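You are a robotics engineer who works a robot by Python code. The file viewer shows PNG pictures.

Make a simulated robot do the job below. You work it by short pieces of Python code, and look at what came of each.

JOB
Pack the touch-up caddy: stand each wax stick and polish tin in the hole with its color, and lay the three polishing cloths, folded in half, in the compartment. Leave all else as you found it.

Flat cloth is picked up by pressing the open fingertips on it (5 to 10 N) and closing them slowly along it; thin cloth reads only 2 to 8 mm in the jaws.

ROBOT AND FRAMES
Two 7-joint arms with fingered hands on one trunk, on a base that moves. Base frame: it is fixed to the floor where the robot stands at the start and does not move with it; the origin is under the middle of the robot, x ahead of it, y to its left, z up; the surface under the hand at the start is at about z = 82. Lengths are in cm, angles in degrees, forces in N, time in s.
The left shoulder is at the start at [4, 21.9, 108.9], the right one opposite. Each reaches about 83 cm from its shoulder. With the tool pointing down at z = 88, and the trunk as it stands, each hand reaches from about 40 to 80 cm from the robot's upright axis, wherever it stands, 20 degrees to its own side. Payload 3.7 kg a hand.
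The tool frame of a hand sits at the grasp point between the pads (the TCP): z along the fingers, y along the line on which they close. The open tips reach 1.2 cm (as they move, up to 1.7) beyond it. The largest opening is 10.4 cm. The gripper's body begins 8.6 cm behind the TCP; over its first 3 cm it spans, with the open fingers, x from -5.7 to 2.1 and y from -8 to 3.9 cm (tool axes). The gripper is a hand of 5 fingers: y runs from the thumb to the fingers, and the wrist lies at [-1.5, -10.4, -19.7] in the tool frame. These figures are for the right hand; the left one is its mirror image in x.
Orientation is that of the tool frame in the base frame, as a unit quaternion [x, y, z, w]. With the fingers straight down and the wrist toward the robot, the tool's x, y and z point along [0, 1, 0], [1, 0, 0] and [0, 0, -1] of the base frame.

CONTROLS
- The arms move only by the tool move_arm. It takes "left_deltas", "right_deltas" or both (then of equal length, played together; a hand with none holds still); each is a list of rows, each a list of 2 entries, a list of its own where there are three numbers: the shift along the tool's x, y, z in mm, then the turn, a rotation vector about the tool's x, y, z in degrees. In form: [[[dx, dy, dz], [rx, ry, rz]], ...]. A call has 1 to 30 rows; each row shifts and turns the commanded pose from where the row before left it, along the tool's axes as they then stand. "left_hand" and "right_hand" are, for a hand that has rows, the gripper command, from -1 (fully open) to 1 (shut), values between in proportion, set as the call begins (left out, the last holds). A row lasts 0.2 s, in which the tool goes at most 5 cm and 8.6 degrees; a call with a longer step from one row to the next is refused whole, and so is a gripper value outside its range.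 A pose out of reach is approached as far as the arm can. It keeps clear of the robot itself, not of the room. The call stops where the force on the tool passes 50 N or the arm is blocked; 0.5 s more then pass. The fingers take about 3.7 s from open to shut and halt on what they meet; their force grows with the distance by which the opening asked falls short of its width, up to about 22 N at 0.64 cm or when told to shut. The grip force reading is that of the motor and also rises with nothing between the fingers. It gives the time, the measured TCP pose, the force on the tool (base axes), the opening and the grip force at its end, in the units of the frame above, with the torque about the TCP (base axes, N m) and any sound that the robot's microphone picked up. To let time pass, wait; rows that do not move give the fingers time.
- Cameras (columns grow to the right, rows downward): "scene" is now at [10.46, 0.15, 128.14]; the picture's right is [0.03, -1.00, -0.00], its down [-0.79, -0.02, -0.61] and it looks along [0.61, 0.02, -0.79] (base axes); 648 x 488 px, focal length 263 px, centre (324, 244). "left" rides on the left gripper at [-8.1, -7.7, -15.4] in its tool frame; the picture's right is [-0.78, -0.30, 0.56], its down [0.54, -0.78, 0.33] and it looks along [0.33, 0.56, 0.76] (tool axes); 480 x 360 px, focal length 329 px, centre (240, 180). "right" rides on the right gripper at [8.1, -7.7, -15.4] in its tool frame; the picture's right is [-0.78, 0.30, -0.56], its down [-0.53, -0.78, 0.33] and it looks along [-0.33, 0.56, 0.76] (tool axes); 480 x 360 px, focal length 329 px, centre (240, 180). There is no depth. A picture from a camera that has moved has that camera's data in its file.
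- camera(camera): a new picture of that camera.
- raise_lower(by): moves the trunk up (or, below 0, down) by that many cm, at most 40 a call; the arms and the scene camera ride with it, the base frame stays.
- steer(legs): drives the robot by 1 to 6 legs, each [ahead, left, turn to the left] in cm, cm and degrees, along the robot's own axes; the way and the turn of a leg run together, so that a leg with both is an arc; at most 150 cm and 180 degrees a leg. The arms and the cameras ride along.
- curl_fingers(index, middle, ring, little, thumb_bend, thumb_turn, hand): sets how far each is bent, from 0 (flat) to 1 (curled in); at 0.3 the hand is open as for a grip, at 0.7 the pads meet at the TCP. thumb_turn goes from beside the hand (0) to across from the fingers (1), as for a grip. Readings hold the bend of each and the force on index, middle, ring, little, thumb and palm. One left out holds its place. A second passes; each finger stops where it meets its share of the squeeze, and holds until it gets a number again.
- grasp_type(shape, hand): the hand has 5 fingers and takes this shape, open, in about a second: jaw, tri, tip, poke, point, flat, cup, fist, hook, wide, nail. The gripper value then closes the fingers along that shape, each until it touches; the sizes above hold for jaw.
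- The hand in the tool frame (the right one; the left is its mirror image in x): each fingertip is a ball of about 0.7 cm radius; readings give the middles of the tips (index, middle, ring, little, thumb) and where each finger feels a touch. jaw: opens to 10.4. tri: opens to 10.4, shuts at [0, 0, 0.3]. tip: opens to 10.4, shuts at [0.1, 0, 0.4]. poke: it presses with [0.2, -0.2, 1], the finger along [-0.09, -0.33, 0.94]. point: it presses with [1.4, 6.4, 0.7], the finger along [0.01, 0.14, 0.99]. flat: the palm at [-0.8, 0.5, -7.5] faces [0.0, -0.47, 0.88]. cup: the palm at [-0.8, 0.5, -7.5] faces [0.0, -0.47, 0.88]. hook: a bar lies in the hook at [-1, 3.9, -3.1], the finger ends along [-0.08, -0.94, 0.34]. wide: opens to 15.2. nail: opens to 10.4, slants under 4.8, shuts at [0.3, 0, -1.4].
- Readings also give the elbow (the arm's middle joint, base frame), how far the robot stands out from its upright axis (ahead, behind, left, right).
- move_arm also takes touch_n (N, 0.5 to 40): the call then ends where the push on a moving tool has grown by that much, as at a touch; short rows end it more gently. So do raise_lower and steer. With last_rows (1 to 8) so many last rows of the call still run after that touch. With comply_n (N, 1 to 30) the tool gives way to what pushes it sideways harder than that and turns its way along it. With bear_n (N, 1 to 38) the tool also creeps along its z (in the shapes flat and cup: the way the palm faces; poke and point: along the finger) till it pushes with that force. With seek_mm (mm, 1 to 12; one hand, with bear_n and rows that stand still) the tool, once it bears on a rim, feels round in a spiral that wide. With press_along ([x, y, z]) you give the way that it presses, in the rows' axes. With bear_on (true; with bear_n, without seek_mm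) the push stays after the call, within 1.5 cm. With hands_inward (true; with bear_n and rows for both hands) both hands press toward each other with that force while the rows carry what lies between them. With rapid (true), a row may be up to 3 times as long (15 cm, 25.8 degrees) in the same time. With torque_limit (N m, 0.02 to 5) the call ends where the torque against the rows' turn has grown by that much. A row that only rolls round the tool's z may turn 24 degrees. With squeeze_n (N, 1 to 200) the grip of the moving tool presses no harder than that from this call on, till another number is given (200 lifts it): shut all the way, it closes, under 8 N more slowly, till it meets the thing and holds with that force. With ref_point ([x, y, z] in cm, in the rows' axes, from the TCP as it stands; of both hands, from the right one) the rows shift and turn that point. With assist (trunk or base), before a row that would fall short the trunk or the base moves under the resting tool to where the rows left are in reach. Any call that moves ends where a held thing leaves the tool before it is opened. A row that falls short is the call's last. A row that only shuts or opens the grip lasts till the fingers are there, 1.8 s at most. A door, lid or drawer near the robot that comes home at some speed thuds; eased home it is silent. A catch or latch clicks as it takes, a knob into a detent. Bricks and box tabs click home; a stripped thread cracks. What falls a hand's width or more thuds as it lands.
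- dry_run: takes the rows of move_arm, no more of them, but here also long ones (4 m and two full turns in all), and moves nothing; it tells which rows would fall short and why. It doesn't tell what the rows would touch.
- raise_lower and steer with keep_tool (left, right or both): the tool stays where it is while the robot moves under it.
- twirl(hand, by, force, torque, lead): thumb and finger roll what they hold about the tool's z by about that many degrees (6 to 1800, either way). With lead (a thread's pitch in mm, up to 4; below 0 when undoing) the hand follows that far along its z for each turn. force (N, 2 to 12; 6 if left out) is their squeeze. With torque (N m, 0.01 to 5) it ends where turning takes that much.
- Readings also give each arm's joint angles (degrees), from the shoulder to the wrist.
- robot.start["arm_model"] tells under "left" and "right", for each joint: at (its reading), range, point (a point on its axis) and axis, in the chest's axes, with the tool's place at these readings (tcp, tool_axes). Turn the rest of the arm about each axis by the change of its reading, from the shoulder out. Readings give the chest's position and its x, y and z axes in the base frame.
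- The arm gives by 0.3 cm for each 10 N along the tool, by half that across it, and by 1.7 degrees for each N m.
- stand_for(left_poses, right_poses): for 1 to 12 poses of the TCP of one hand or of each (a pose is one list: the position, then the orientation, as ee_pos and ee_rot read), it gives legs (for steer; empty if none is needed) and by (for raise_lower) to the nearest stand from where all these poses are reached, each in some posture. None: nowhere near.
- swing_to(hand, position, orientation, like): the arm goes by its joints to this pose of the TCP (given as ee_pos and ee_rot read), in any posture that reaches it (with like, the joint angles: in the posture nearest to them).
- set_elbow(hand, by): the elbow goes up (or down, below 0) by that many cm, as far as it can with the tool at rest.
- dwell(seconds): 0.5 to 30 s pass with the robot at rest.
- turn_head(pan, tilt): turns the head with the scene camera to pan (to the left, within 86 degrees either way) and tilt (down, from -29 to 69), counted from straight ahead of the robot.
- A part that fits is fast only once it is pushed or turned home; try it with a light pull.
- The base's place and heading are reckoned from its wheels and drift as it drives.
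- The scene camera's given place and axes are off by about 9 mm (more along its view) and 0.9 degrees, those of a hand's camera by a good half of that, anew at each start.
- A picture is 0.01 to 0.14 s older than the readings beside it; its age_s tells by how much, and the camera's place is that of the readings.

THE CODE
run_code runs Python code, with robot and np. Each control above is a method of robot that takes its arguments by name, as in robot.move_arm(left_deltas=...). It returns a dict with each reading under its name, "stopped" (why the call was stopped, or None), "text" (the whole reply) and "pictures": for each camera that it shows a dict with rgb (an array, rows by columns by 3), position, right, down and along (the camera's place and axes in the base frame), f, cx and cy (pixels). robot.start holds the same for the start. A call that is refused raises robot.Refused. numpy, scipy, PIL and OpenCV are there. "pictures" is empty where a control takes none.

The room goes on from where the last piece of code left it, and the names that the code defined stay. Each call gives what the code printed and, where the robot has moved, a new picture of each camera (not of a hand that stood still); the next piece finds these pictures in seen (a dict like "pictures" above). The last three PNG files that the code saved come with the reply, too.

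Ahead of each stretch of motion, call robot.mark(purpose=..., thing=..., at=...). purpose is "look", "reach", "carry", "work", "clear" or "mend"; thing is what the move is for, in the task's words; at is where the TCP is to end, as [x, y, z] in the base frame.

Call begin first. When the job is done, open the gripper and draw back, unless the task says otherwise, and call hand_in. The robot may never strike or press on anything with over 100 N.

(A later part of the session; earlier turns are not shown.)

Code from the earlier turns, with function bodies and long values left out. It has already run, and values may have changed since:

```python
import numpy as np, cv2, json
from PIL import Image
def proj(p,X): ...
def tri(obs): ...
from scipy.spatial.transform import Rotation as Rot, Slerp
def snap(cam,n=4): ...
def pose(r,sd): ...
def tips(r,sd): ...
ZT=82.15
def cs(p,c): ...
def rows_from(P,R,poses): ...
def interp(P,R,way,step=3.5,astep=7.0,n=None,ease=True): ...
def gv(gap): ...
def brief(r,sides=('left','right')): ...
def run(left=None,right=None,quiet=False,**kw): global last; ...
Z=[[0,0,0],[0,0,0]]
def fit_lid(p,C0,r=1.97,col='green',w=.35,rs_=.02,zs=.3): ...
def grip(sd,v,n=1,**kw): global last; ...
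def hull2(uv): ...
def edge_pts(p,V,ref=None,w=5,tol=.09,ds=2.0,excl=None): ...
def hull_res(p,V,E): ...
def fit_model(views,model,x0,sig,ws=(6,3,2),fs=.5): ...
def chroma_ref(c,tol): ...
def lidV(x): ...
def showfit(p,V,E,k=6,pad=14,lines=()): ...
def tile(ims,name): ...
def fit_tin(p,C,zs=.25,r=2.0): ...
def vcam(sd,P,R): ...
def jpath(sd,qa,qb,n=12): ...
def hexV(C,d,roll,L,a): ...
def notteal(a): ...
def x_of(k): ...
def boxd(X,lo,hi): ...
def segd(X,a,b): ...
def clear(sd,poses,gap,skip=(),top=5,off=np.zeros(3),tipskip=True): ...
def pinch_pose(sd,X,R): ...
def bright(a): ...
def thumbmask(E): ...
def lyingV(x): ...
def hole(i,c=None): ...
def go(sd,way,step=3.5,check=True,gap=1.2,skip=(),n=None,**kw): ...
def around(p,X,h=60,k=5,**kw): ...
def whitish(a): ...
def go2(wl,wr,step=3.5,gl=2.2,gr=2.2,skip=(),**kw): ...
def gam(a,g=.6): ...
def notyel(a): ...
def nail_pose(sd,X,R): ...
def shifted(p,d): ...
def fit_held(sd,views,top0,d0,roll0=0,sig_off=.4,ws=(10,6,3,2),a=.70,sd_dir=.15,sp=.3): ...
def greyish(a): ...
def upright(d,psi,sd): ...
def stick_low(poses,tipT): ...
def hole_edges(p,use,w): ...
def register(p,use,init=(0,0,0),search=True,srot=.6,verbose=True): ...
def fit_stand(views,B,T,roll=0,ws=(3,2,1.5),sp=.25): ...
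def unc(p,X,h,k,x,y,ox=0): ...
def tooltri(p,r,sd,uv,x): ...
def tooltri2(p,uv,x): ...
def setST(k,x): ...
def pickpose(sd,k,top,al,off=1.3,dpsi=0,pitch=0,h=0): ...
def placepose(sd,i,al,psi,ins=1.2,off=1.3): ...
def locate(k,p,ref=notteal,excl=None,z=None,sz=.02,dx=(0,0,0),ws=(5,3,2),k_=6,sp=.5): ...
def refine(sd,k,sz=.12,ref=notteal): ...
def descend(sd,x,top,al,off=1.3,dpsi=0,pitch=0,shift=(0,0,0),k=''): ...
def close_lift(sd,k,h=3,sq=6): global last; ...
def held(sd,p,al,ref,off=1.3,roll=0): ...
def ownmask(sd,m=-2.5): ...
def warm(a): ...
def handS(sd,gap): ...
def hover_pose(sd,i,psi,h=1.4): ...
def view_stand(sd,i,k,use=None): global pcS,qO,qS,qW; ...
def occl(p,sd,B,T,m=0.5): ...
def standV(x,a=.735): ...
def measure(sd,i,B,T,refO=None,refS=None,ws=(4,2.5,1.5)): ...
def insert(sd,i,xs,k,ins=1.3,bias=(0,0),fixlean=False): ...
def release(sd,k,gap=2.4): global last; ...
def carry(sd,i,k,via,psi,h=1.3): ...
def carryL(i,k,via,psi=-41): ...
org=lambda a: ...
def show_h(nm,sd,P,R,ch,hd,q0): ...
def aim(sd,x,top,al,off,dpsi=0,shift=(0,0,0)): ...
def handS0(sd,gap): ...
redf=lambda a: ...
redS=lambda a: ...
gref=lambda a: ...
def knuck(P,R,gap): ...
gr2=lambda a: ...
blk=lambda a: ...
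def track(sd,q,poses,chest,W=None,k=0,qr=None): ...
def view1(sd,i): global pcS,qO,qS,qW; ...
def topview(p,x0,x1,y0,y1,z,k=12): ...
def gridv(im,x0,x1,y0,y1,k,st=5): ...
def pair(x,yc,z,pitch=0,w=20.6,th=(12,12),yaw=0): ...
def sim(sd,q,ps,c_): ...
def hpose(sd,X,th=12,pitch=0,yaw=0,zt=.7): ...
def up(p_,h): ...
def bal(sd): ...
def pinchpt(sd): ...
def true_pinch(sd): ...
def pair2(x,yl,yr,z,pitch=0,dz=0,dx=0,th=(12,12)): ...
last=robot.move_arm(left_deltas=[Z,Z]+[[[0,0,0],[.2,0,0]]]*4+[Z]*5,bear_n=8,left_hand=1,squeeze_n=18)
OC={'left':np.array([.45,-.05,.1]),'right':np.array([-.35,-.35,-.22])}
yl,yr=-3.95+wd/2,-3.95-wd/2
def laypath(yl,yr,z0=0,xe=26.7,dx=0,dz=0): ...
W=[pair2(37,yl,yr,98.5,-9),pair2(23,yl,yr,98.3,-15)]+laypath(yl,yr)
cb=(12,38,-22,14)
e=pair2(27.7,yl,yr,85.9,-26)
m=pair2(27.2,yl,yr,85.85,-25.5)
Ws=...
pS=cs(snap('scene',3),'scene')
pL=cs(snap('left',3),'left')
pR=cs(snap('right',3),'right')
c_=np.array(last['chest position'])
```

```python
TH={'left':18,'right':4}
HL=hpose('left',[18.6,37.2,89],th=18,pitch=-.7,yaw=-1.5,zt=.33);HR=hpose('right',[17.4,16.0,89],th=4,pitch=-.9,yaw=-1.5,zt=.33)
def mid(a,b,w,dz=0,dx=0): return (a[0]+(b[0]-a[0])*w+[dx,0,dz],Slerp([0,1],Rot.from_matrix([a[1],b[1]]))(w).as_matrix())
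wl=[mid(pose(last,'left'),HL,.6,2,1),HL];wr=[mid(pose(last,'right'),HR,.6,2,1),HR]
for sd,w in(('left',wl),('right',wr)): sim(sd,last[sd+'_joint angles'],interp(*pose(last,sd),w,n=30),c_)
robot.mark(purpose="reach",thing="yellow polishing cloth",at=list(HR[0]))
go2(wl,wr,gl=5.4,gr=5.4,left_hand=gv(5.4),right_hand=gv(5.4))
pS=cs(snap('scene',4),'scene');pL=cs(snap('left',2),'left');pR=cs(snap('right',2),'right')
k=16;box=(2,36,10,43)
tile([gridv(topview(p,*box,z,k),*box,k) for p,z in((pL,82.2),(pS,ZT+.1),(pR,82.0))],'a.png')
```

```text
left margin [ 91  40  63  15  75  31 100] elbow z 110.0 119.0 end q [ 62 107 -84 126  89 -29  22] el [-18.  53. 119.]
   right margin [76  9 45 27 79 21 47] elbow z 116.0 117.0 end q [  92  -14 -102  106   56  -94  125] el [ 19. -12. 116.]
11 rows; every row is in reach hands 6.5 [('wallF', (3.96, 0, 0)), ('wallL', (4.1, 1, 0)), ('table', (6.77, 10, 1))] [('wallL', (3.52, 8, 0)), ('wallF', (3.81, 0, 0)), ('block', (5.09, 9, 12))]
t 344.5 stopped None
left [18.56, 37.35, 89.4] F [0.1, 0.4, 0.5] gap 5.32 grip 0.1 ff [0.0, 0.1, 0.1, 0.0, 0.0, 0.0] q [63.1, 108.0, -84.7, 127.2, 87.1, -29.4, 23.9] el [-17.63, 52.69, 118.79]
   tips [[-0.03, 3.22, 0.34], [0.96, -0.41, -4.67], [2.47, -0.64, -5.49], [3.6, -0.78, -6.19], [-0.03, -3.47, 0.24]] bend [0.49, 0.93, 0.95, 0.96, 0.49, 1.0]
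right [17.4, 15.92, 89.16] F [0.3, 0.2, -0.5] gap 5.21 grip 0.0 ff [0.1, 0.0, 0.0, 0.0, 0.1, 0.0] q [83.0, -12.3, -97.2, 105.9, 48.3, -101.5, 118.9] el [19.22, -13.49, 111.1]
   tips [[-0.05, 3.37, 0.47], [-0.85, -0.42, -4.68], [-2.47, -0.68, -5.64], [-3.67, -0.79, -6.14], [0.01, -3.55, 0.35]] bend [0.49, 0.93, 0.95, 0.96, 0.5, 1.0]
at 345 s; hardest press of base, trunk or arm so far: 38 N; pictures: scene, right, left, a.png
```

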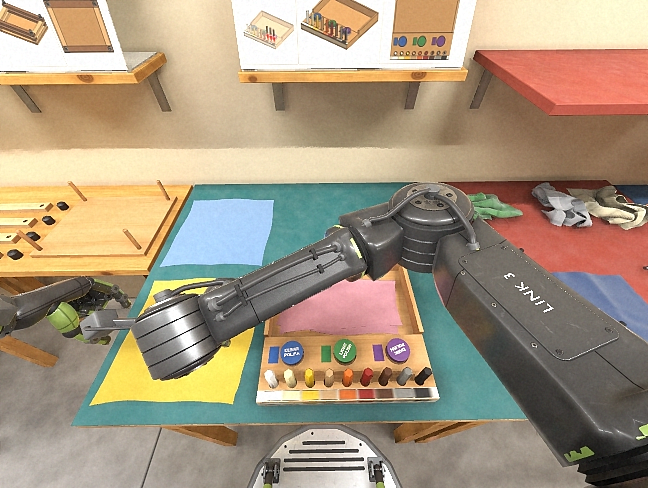

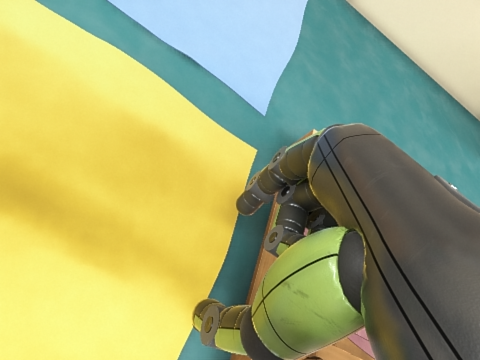

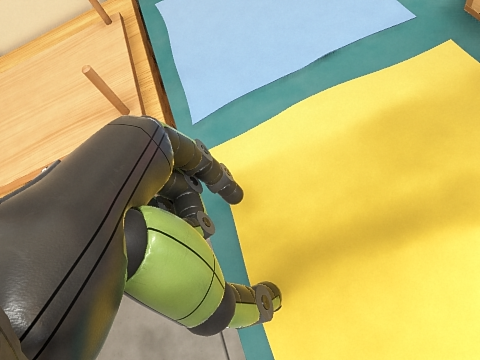

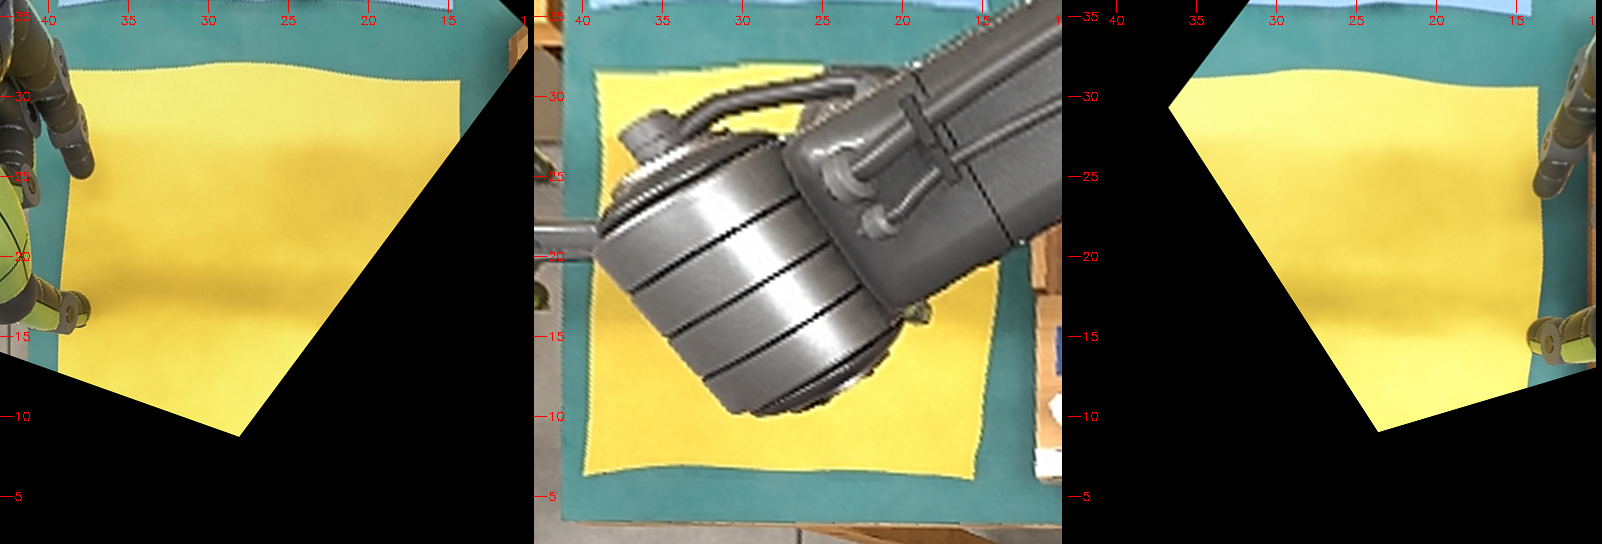

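```python
import matplotlib
matplotlib.use('Agg');import matplotlib.pyplot as plt
pL=cs(snap('left',8),'left')
def edge_profile(p,z,box,axis):
    k=40;im=topview(p,*box,z,k).astype(float);m=im[...,0]-im[...,2]
    out=[]
    for c in range(im.shape[1]):
        col=m[:,c];lo,hi=np.median(col[:8]),np.median(col[-8:]);w=np.clip((col-lo)/(hi-lo+1e-9),0,1);out.append(box[0]+w.sum()/k)
    return box[3]-np.arange(im.shape[1])/k,np.array(out)
try:
    ys,xe=edge_profile(pL,82.2,(30,33.2,14.6,37.5),0)
    from scipy.ndimage import gaussian_filter1d as g1
    f,ax=plt.subplots(2,1,figsize=(14,7));ax[0].plot(ys,xe);ax[1].plot(ys,-g1(xe,8,order=1)*40);ax[1].grid();ax[0].grid();f.savefig('a.png')
except Exception as e: print(e)
```

```text
Traceback (most recent call last):
  File "code167", line 1, in <module>
    import matplotlib
ModuleNotFoundError: No module named 'matplotlib'
at 345 s; hardest press of base, trunk or arm so far: 38 N; pictures: none, as the robot has not moved
```

```python
pL=cs(snap('left',8),'left')
def edge_profile(p,z,box):
    k=40;im=topview(p,*box,z,k).astype(float);m=im[...,0]-im[...,2]
    out=[]
    for c in range(im.shape[1]):
        col=m[:,c];lo,hi=np.median(col[:8]),np.median(col[-8:]);w=np.clip(((col-lo)/(hi-lo+1e-9)-.2)/.6,0,1);out.append(box[0]+w.sum()/k)
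    return box[3]-np.arange(im.shape[1])/k,np.array(out)
from scipy.ndimage import gaussian_filter1d as g1
ys,xe=edge_profile(pL,82.2,(30,33.2,14.6,37.5));sl_=-g1(xe,10,order=1)*40
im=np.full((500,1400,3),255,np.uint8)
for i in range(len(ys)): cv2.circle(im,(int((38-ys[i])*58),int(250-sl_[i]*1200)),1,(0,0,255),-1)
for y in range(14,39): cv2.line(im,(int((38-y)*58),0),(int((38-y)*58),500),(220,220,220),1);cv2.putText(im,str(y),(int((38-y)*58),15),0,.45,(0,0,0),1)
Image.fromarray(im).save('a.png')
```

```text
at 345 s; hardest press of base, trunk or arm so far: 38 N; pictures: a.png
```

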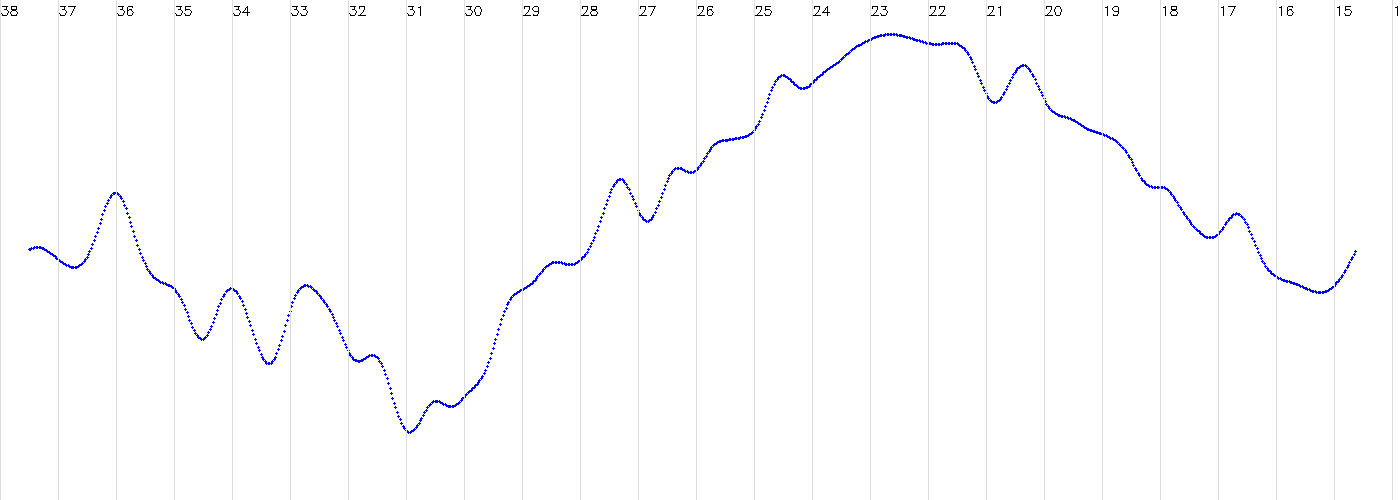

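```python
GLp=hpose('left',[18.35,37.1,83.05],th=18,pitch=-.7,yaw=-1.5,zt=.33);GRp=hpose('right',[17.45,15.9,82.7],th=4,pitch=-.9,yaw=-1.5,zt=.33)
robot.mark(purpose="reach",thing="yellow polishing cloth",at=list(GRp[0]))
def upz(p_,h): return (p_[0]+[0,0,h-min(h,.7)]-p_[1][:,2]*min(h,.7),p_[1])
hs=(4.8,3.2,1.8,1.0,.7)
run([upz(GLp,h) for h in hs],[upz(GRp,h) for h in hs],quiet=True)
robot.mark(purpose="work",thing="yellow polishing cloth",at=list(GRp[0]))
r1=[[0,0,4],[0,0,0]]
last=robot.move_arm(left_deltas=[r1]+[Z]*5,right_deltas=[r1]+[Z]*5,bear_n=8);print(last['stopped']);bal('left');bal('right');print(last.get('left_touch'),last.get('right_touch'))
```

```text
None
left tau [0.0, 0.2, -0.12] F [0.7, 3.0, 6.1] [0.3, 0.0, 0.0, 0.0, 0.6, 0.0] [18.33 37.14 83.33] [83.05 83.11] pitch -0.62
right tau [-0.06, -0.13, -0.07] F [0.1, -1.2, 8.7] [0.0, 0.1, 0.0, 0.0, 0.0, 0.0] [17.47 15.89 83.16] [82.68 82.83] pitch -0.22
[None, None, None, None, [0.52, -3.62, 1.14]] None
at 348 s; hardest press of base, trunk or arm so far: 38 N; pictures: scene, right, left
```

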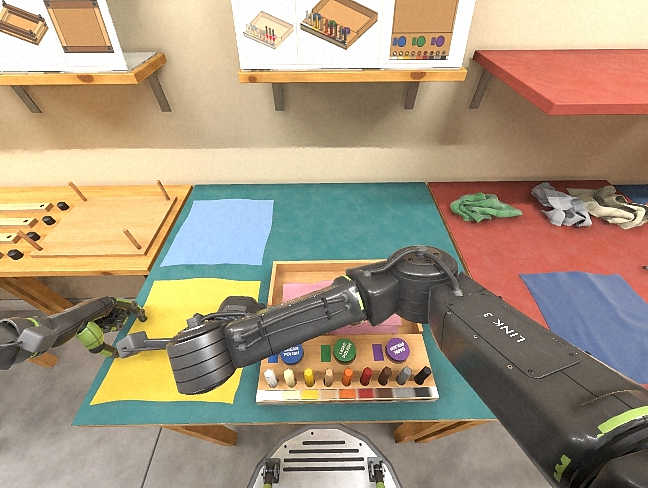

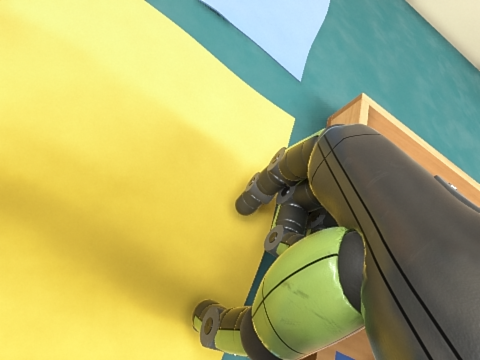

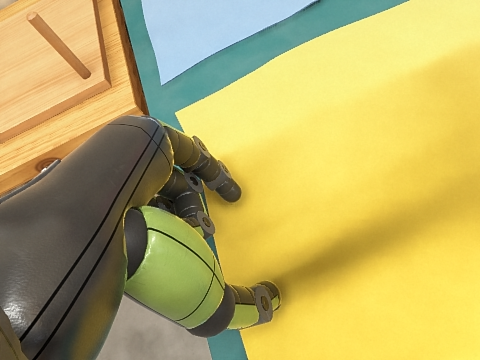

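```python
last=robot.move_arm(left_deltas=[[[0,0,0],[1.0,0,0]],Z,Z],right_deltas=[Z]*3,bear_n=8);bal('left');bal('right')
def closeboth():
    global last
    rows=[Z,Z,Z]+[[[0,0,0],[.15,0,0]]]*4+[Z]*6
    last=robot.move_arm(left_deltas=rows,right_deltas=rows,bear_n=8,left_hand=1,right_hand=1,squeeze_n=18);brief(last)
def lookcloth(box,zl,zr,k=16):
    pS=cs(snap('scene',3),'scene');pL=cs(snap('left',2),'left');pR=cs(snap('right',2),'right')
    tile([gridv(topview(p,*box,z,k),*box,k) for p,z in((pL,zl),(pS,ZT+.1),(pR,zr))],'a.png')
    tile([around(pL,tips(last,'left')[0],70,6),around(pR,tips(last,'right')[0],70,6)],'b.png');print(tips(last,'left')[[0,4]],tips(last,'right')[[0,4]])
if -.22<last['left_ft_torque'][1]<.06 and -.22<last['right_ft_torque'][1]<.06:
    closeboth();lookcloth(box,82.2,82.0)
```

```text
left tau [0.01, -0.17, 0.06] F [-0.3, 2.7, 7.4] [6.3, 0.0, 0.1, 0.0, 0.0, 0.0] [18.41 37.13 83.38] [83.04 83.13] pitch -0.56
right tau [-0.06, 0.01, -0.06] F [-0.1, -2.2, 8.9] [0.1, 0.0, 0.0, 0.0, 0.0, 0.0] [17.45 15.89 83.2 ] [82.72 82.85] pitch -0.3
t 353.7 stopped None
left [18.35, 36.87, 83.2] F [-1.9, 0.8, 9.9] gap 1.18 grip 18.1 ff [6.8, 0.0, 0.0, 0.0, 0.0, 0.1] q [59.2, 101.9, -92.7, 122.7, 76.7, -20.2, 29.0] el [-14.59, 53.32, 117.3]
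   tips [[-0.18, 1.04, 0.16], [0.81, -0.32, -5.95], [2.48, -0.51, -6.58], [3.69, -0.5, -7.11], [-0.07, -0.32, 0.14]] bend [0.7, 1.0, 1.0, 1.0, 0.69, 1.0]
right [17.36, 16.09, 83.06] F [0.9, 1.6, 7.3] gap 1.46 grip 18.0 ff [0.0, 0.0, 0.0, 0.0, 0.1, 0.1] q [65.5, -10.0, -96.4, 102.2, 30.9, -102.8, 110.2] el [16.81, -14.69, 102.01]
   tips [[0.06, 0.93, 0.16], [-0.83, -0.15, -5.85], [-2.49, -0.54, -6.53], [-3.7, -0.53, -7.06], [0.11, -0.56, 0.02]] bend [0.7, 1.0, 1.0, 1.0, 0.67, 1.0]
[[19.38 36.61 83.07]
 [18.02 36.77 83.1 ]] [[18.29 16.14 82.88]
 [16.8  16.21 83.06]]
at 354 s; hardest press of base, trunk or arm so far: 38 N; pictures: scene, right, left, a.png, b.png
```

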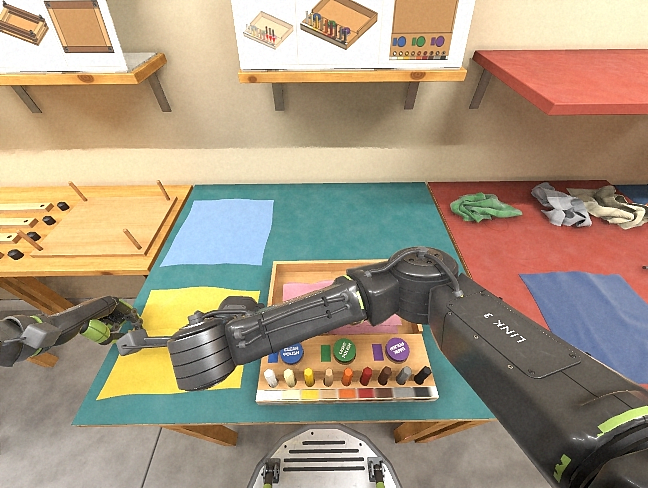

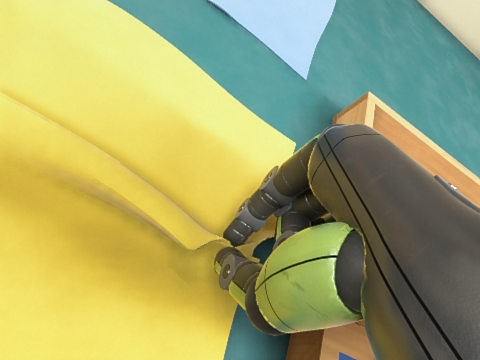

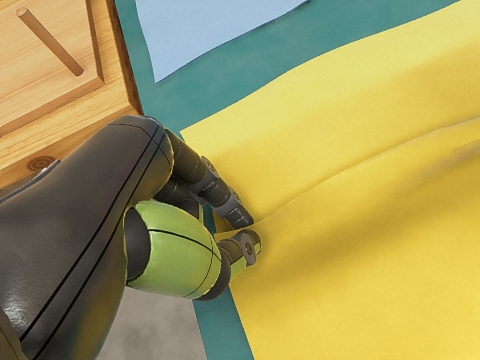

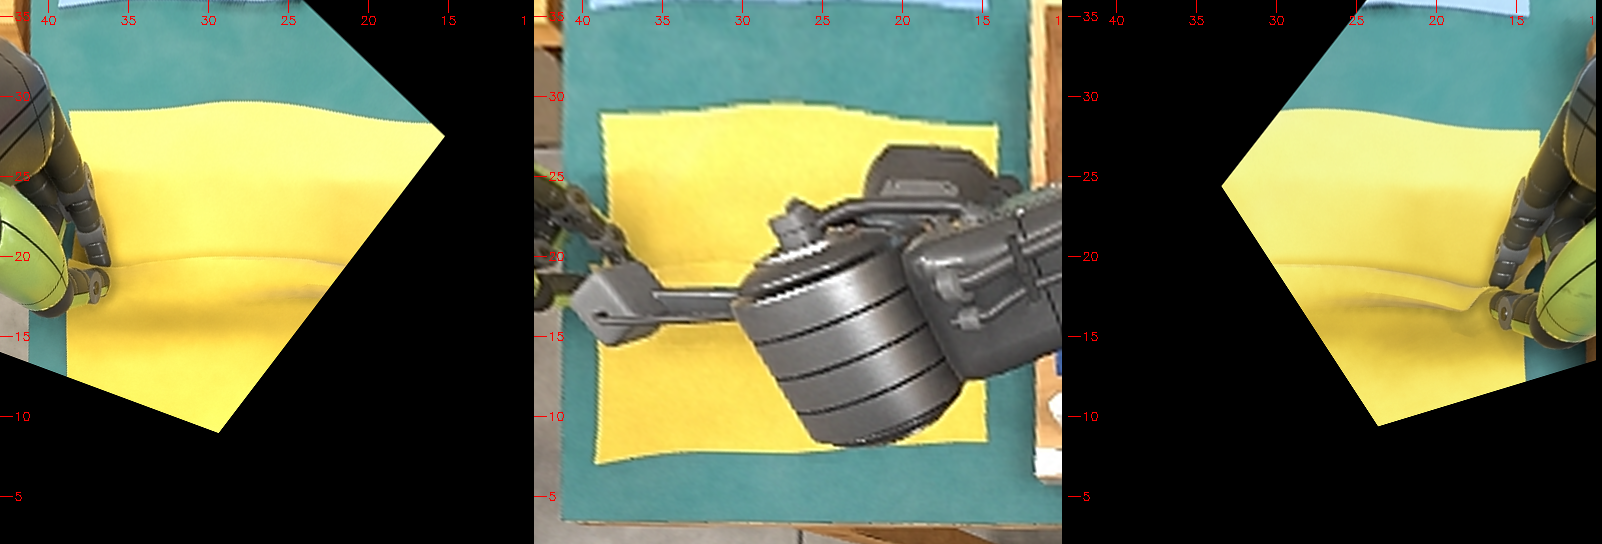

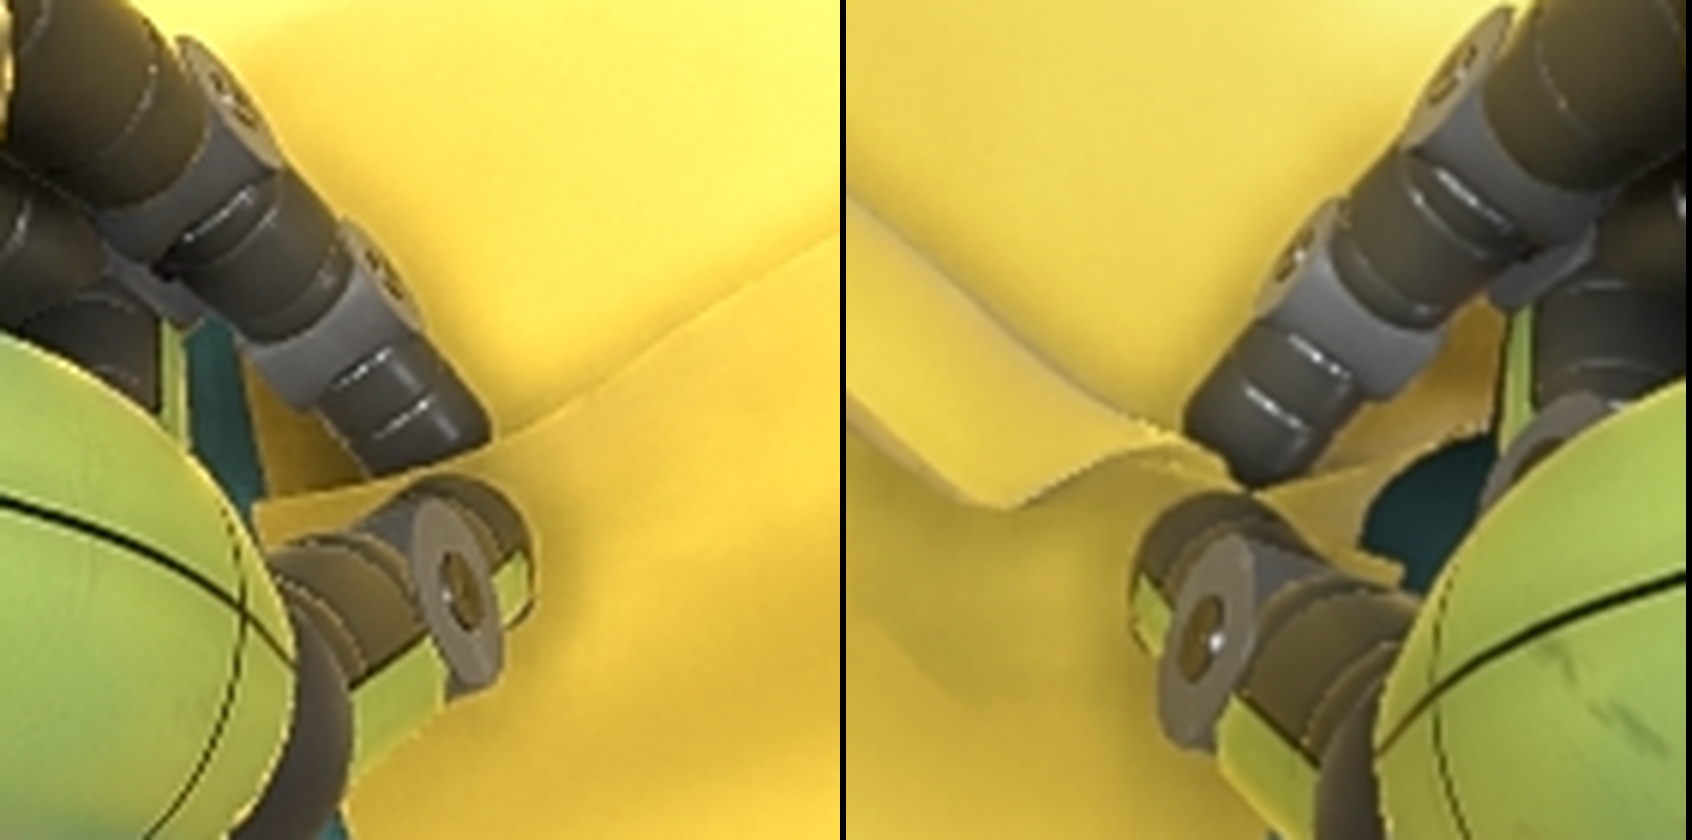

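```python
OC={'left':np.array([.1,-.15,.05]),'right':np.array([-.3,-.45,-.2])}
PT={sd:pinchpt(sd) for sd in OC};a_,b_=true_pinch('left'),true_pinch('right');print(a_,b_,a_[1]-b_[1])
PL_,RL_=pose(last,'left');PR_,RR_=pose(last,'right')
robot.mark(purpose="work",thing="yellow polishing cloth",at=list(PR_+[0,0,4.5]))
hs=(.3,.8,1.5,2.4,3.4,4.5)
run([(PL_+[0,0,h],RL_) for h in hs],[(PR_+[.05*h,0,h],RR_) for h in hs])
lookcloth(box,82.2,82.0)
```

```text
[18.6  36.84 83.04] [17.85 16.63 83.17] 20.214890699391766
t 355.4 stopped None
left [18.29, 36.91, 87.35] F [-0.2, 0.4, 0.0] gap 0.73 grip 8.1 ff [0.1, 0.0, 0.1, 0.1, 0.0, 0.0] q [60.9, 106.1, -86.3, 126.2, 85.2, -27.2, 24.4] el [-16.6, 52.91, 118.42]
   tips [[-0.06, 1.07, 0.25], [0.81, -0.32, -5.95], [2.48, -0.51, -6.58], [3.69, -0.5, -7.11], [-0.03, -0.36, 0.2]] bend [0.67, 1.0, 1.0, 1.0, 0.72, 1.0]
right [17.67, 15.97, 87.16] F [0.3, 0.2, -0.5] gap 1.15 grip 18.1 ff [0.0, 0.0, 0.0, 0.0, 0.1, 0.0] q [66.9, -10.5, -90.0, 104.7, 33.1, -108.5, 106.8] el [17.2, -14.51, 102.9]
   tips [[0.12, 1.05, 0.31], [-0.83, -0.15, -5.85], [-2.49, -0.54, -6.53], [-3.7, -0.53, -7.06], [-0.03, -0.58, 0.12]] bend [0.69, 1.0, 1.0, 1.0, 0.68, 1.0]
[[19.35 36.74 87.09]
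 [17.92 36.83 87.18]] [[18.71 16.09 86.83]
 [17.09 15.96 87.05]]
at 355 s; hardest press of base, trunk or arm so far: 38 N; pictures: scene, right, left, a.png, b.png
```

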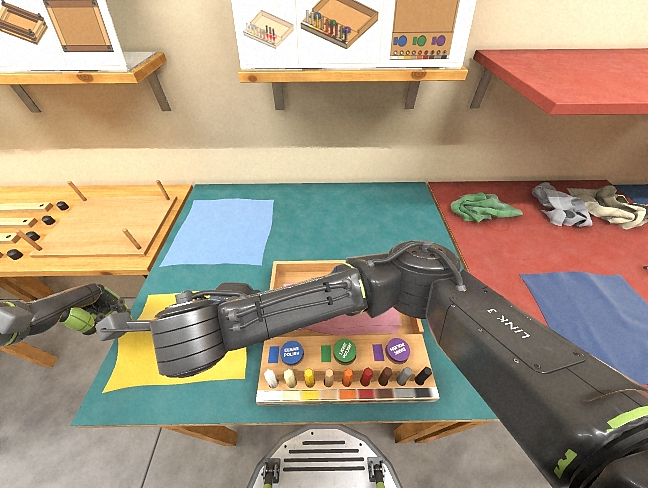

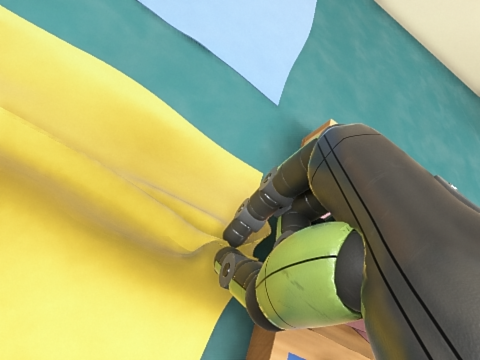

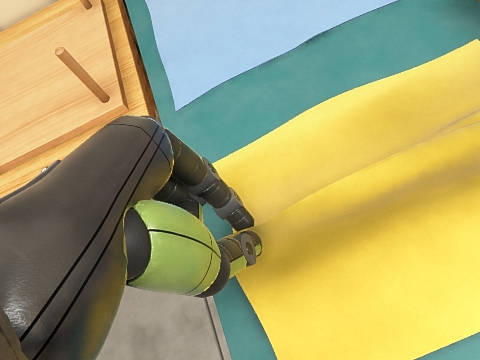

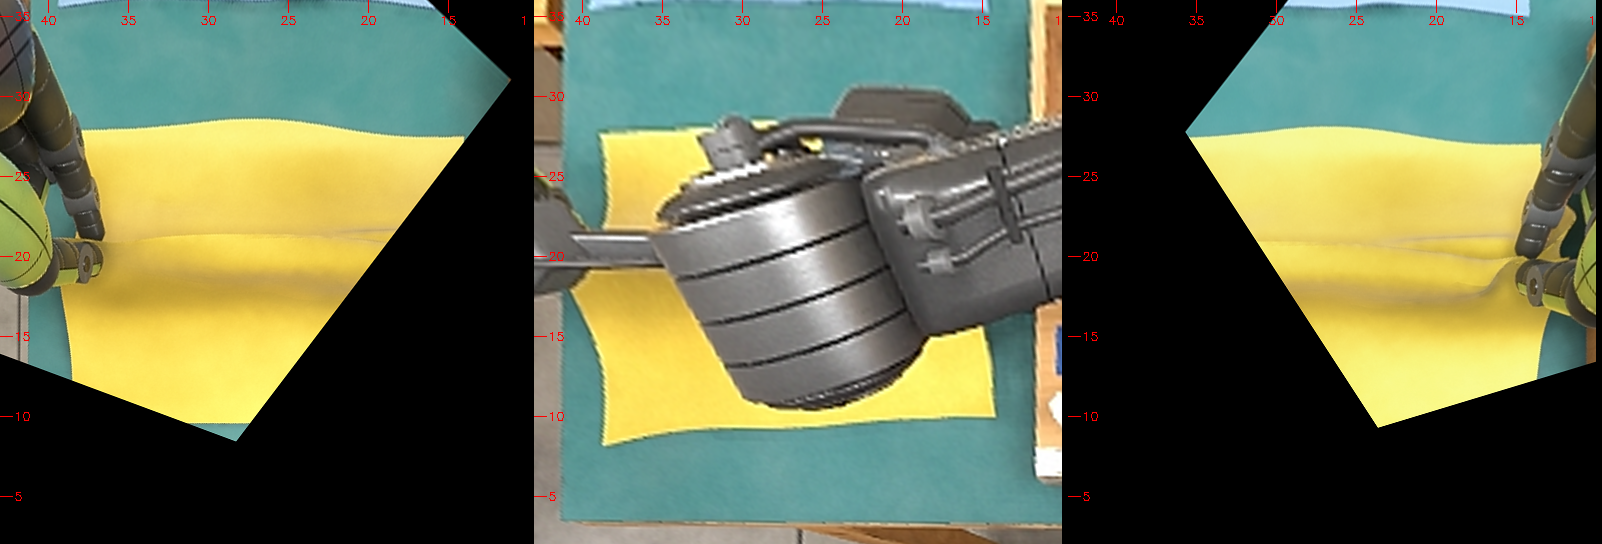

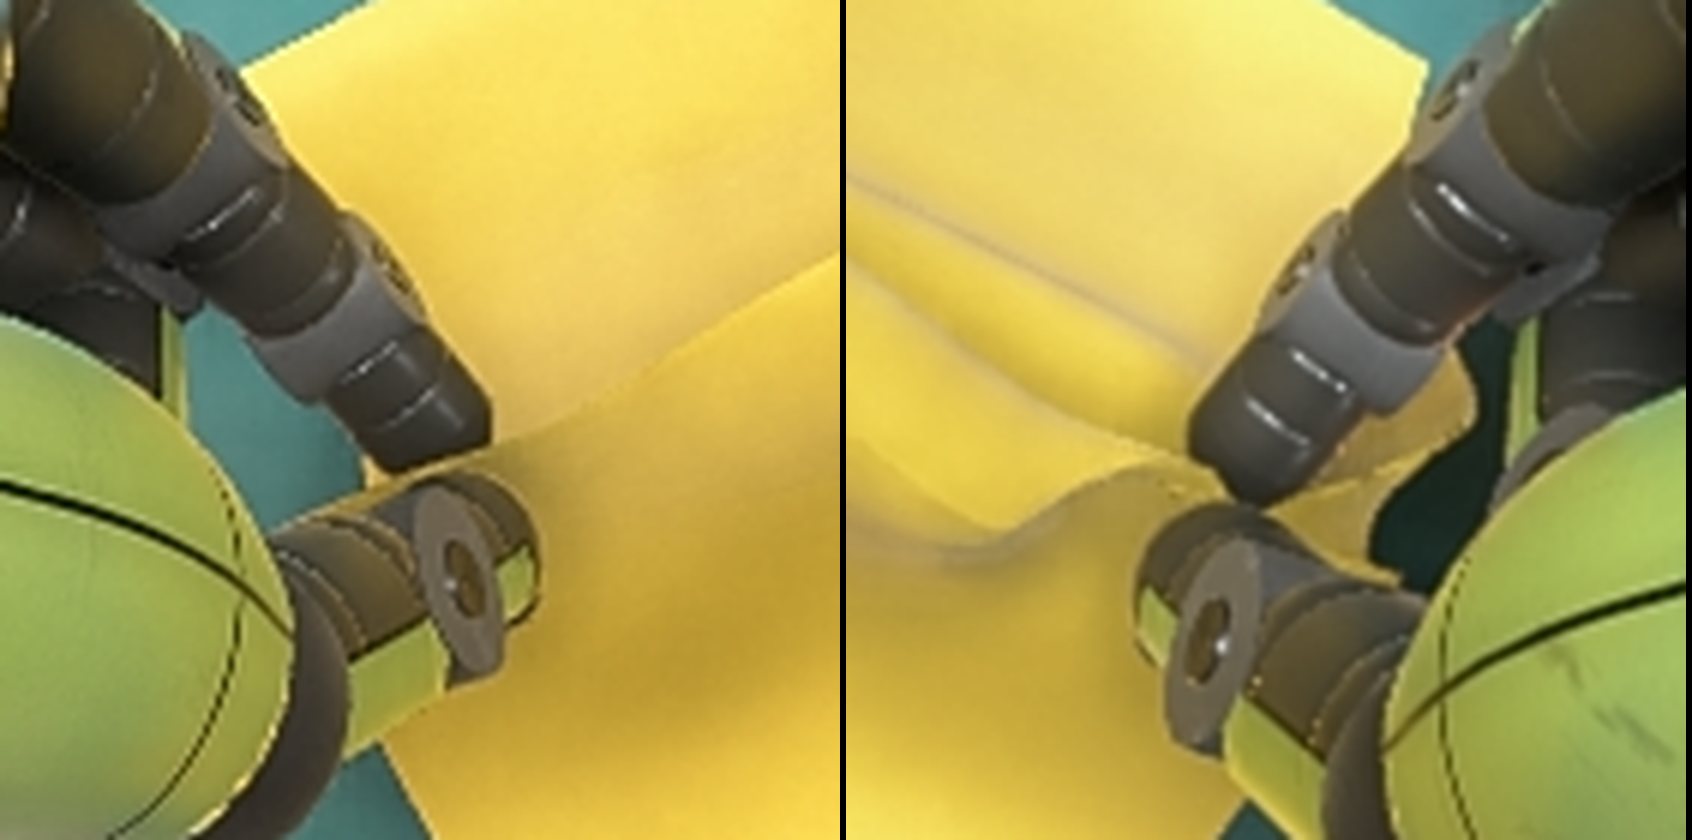

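```python
p0L=snap('left',2);p0R=snap('right',2)
last=robot.dwell(seconds=2);brief(last)
p1L=snap('left',2);p1R=snap('right',2)
def cz_(p,u,v): return cv2.resize(p['rgb'][v-28:v+28,u-36:u+36],None,fx=12,fy=12,interpolation=cv2.INTER_CUBIC)
Image.fromarray(np.vstack([np.hstack([cz_(p0L,243,230),cz_(p1L,243,230)]),np.hstack([cz_(p0R,232,246),cz_(p1R,232,246)])])).save('a.png')
```

```text
t 357.5 stopped None
left [18.34, 36.93, 87.32] F [-0.1, 0.5, 0.1] gap 0.73 grip 7.9 ff [0.1, 0.0, 0.0, 0.0, 0.0, 0.0] q [60.9, 106.0, -86.3, 126.1, 85.3, -27.2, 24.2] el [-16.51, 52.89, 118.4]
   tips [[-0.06, 1.07, 0.25], [0.81, -0.32, -5.95], [2.48, -0.51, -6.58], [3.69, -0.5, -7.11], [-0.03, -0.36, 0.2]] bend [0.67, 1.0, 1.0, 1.0, 0.72, 1.0]
right [17.65, 15.99, 87.12] F [0.4, 0.1, -0.5] gap 1.15 grip 18.1 ff [0.1, 0.0, 0.0, 0.0, 0.1, 0.1] q [66.9, -10.5, -90.1, 104.7, 33.1, -108.4, 106.8] el [17.2, -14.51, 102.9]
   tips [[0.12, 1.05, 0.31], [-0.83, -0.15, -5.85], [-2.49, -0.54, -6.53], [-3.7, -0.53, -7.06], [-0.03, -0.58, 0.12]] bend [0.69, 1.0, 1.0, 1.0, 0.68, 1.0]
at 357 s; hardest press of base, trunk or arm so far: 38 N; pictures: scene, a.png
```

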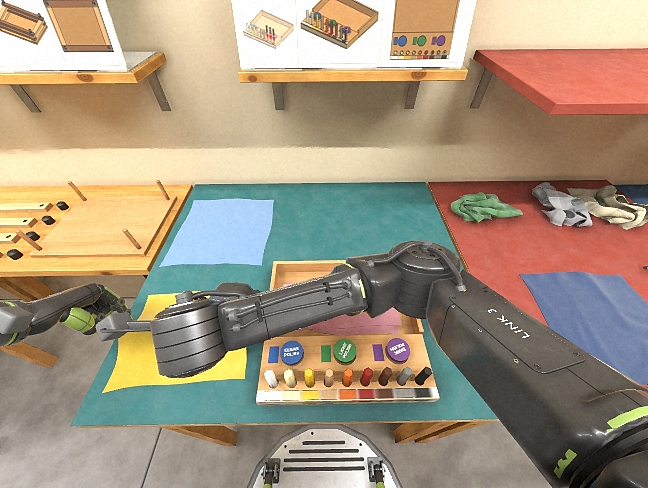

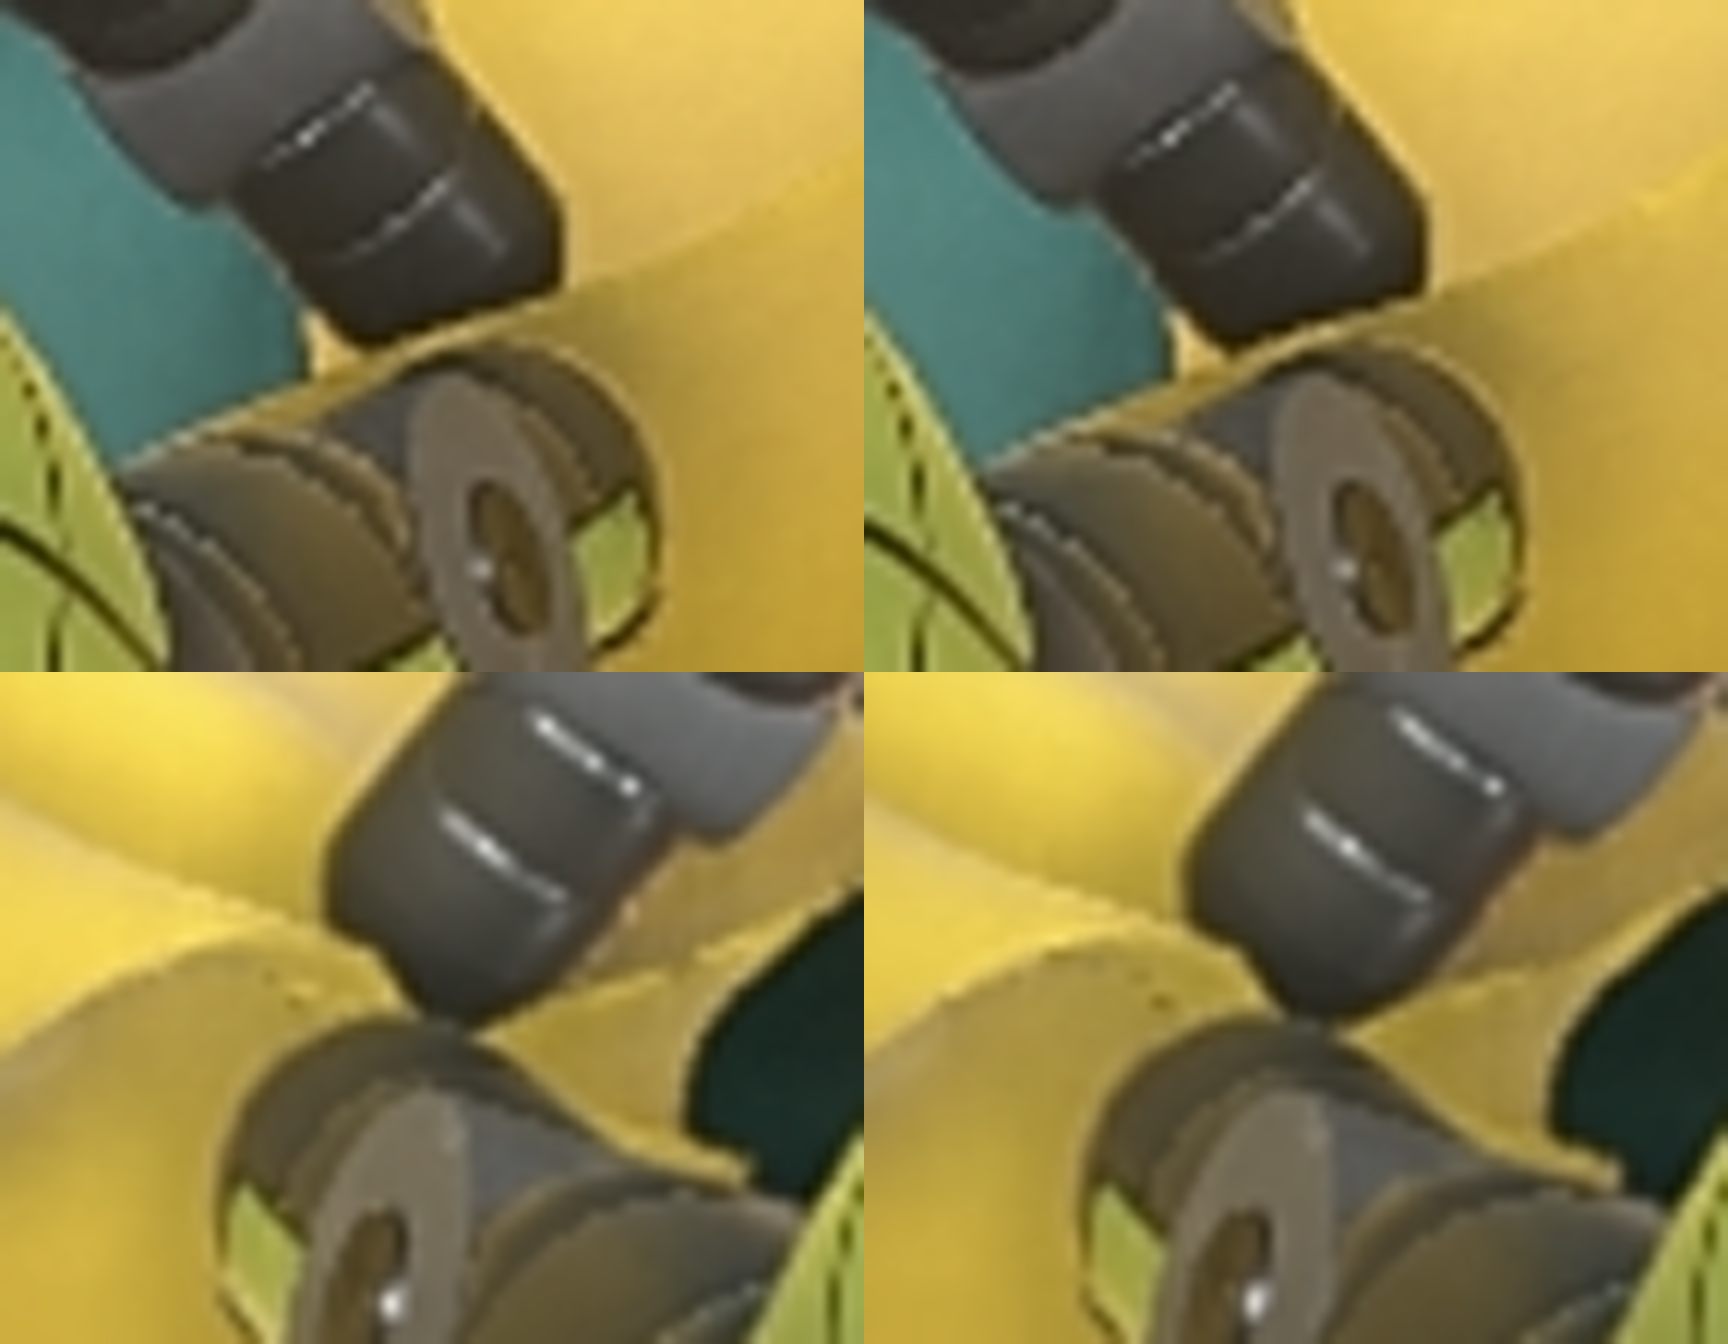

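```python
PT={sd:pinchpt(sd) for sd in OC};a_,b_=true_pinch('left'),true_pinch('right');wd=a_[1]-b_[1];print(a_,b_,wd);c_=np.array(last['chest position'])
W=[pair2(20.5,a_[1]-.1,b_[1]-.1,92.5,0,th=(17,6)),pair2(25,a_[1]-1,b_[1]-1,99.3,0,th=(15,9))]
yl,yr=-3.95+wd/2,-3.95-wd/2
W2=[pair2(24,yl+12,yr+12,99.6,-7),pair2(21,yl+1,yr+1,99,-14)]+laypath(yl,yr,z0=1.5)
for i,sd in enumerate(('left','right')):
    ps=interp(*pose(last,sd),[w[i] for w in W],n=20);q=sim(sd,last[sd+'_joint angles'],ps,c_);print(clear(sd,ps,.3,(),2,off=OC[sd]))
    ps=interp(*W[-1][i],[w[i] for w in W2],n=50);q=sim(sd,q,ps,c_);print(clear(sd,ps,.3,(),3,off=OC[sd]))
a=interp(*pose(last,'left'),[w[0] for w in W],n=10);b=interp(*pose(last,'right'),[w[1] for w in W],n=10)
print(robot.dry_run(left_deltas=rows_from(*pose(last,'left'),a),right_deltas=rows_from(*pose(last,'right'),b))['text'][:400])
```

```text
[18.58 36.95 87.06] [18.18 16.5  87.1 ] 20.45885097774601
   left margin [ 99  41  61  16  76  61 138] elbow z 116.0 118.0 end q [ 71  97 -66 123  88 -54  34] el [-13.  54. 116.]
[('table', (5.03, 0, 1)), ('wallL', (25.03, 0, 0))]
   left margin [88 51 70  9 77 18 74] elbow z 106.0 116.0 end q [ 71  35 -77 110  67 -84  79] el [ 14.  39. 106.]
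[('wallF', (2.76, 49, 6)), ('wallL', (3.01, 49, 37)), ('table', (4.39, 49, 1))]
   right margin [ 92  13  57  38 122   6  65] elbow z 103.0 109.0 end q [  78   -5  -74  104   42 -108   96] el [ 20. -17. 109.]
[('wallL', (4.77, 0, 0)), ('table', (5.05, 0, 1))]
   right margin [92 19 74  4 90  6 76] elbow z 102.0 109.0 end q [ 53  46 -55 114  64 -90  63] el [  8. -43. 102.]
[('wallF', (2.65, 49, 6)), ('wallR', (2.93, 49, 37)), ('table', (4.33, 49, 1))]
every row is in reach
left fingertips at the last pose, as now bent (base frame): [[25.9, 35.7, 99.3], [24.5, 38.2, 105.1], [24.3, 40.0, 105.3], [24.3, 41.3, 105.5], [24.4, 35.8, 99.4]]
right fingertips at the last pose, as now bent (base frame): [[25.5, 15.1, 99.1], [24.3, 13.2, 105.0], [24.0, 11.4, 105.5], [24.0, 10.2, 105.8], [23.9, 15.0, 99.3]]
at 357 s; hardest press of base, trunk or arm so far: 38 N; pictures: scene
```

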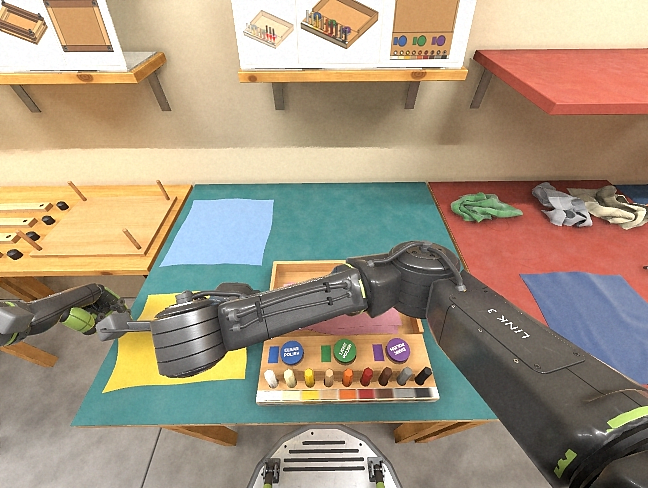

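```python
yc=(a_[1]+b_[1])/2;wd=20.2
W=[pair2(20.3,yc+wd/2,yc-wd/2,92.5,0,th=(17,6)),pair2(24.5,yc-.7+wd/2,yc-.7-wd/2,99.3,0,th=(15,9))]
go2([w[0] for w in W],[w[1] for w in W],step=1.6,gl=.3,gr=.3)
pS=cs(snap('scene',3),'scene');tile([around(pS,np.array([24,25,93]),110,4)],'a.png')
```

```text
10 rows; every row is in reach hands 6.2 [('table', (5.54, 0, 1)), ('wallL', (24.91, 0, 0)), ('block', (25.17, 0, 12))] [('wallL', (4.45, 0, 0)), ('block', (4.94, 0, 12)), ('table', (5.31, 0, 1))]
t 360.4 stopped None
left [24.26, 36.0, 99.52] F [0.1, 0.2, 0.4] gap 0.73 grip 8.3 ff [0.0, 0.0, 0.1, 0.0, 0.1, 0.0] q [70.0, 98.9, -64.9, 124.0, 89.9, -53.9, 32.8] el [-13.3, 53.51, 116.81]
   tips [[-0.06, 1.07, 0.25], [0.81, -0.32, -5.95], [2.48, -0.51, -6.58], [3.69, -0.5, -7.11], [-0.03, -0.36, 0.2]] bend [0.67, 1.0, 1.0, 1.0, 0.72, 1.0]
right [23.93, 15.43, 99.32] F [0.5, 0.4, -0.4] gap 1.15 grip 17.7 ff [0.0, 0.0, 0.0, 0.0, 0.1, 0.0] q [96.1, -4.0, -88.0, 103.6, 58.4, -93.3, 109.1] el [20.1, -18.0, 118.4]
   tips [[0.12, 1.05, 0.31], [-0.83, -0.15, -5.85], [-2.49, -0.54, -6.53], [-3.7, -0.53, -7.06], [-0.03, -0.58, 0.12]] bend [0.69, 1.0, 1.0, 1.0, 0.68, 1.0]
at 362 s; hardest press of base, trunk or arm so far: 38 N; pictures: scene, right, left, a.png
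```

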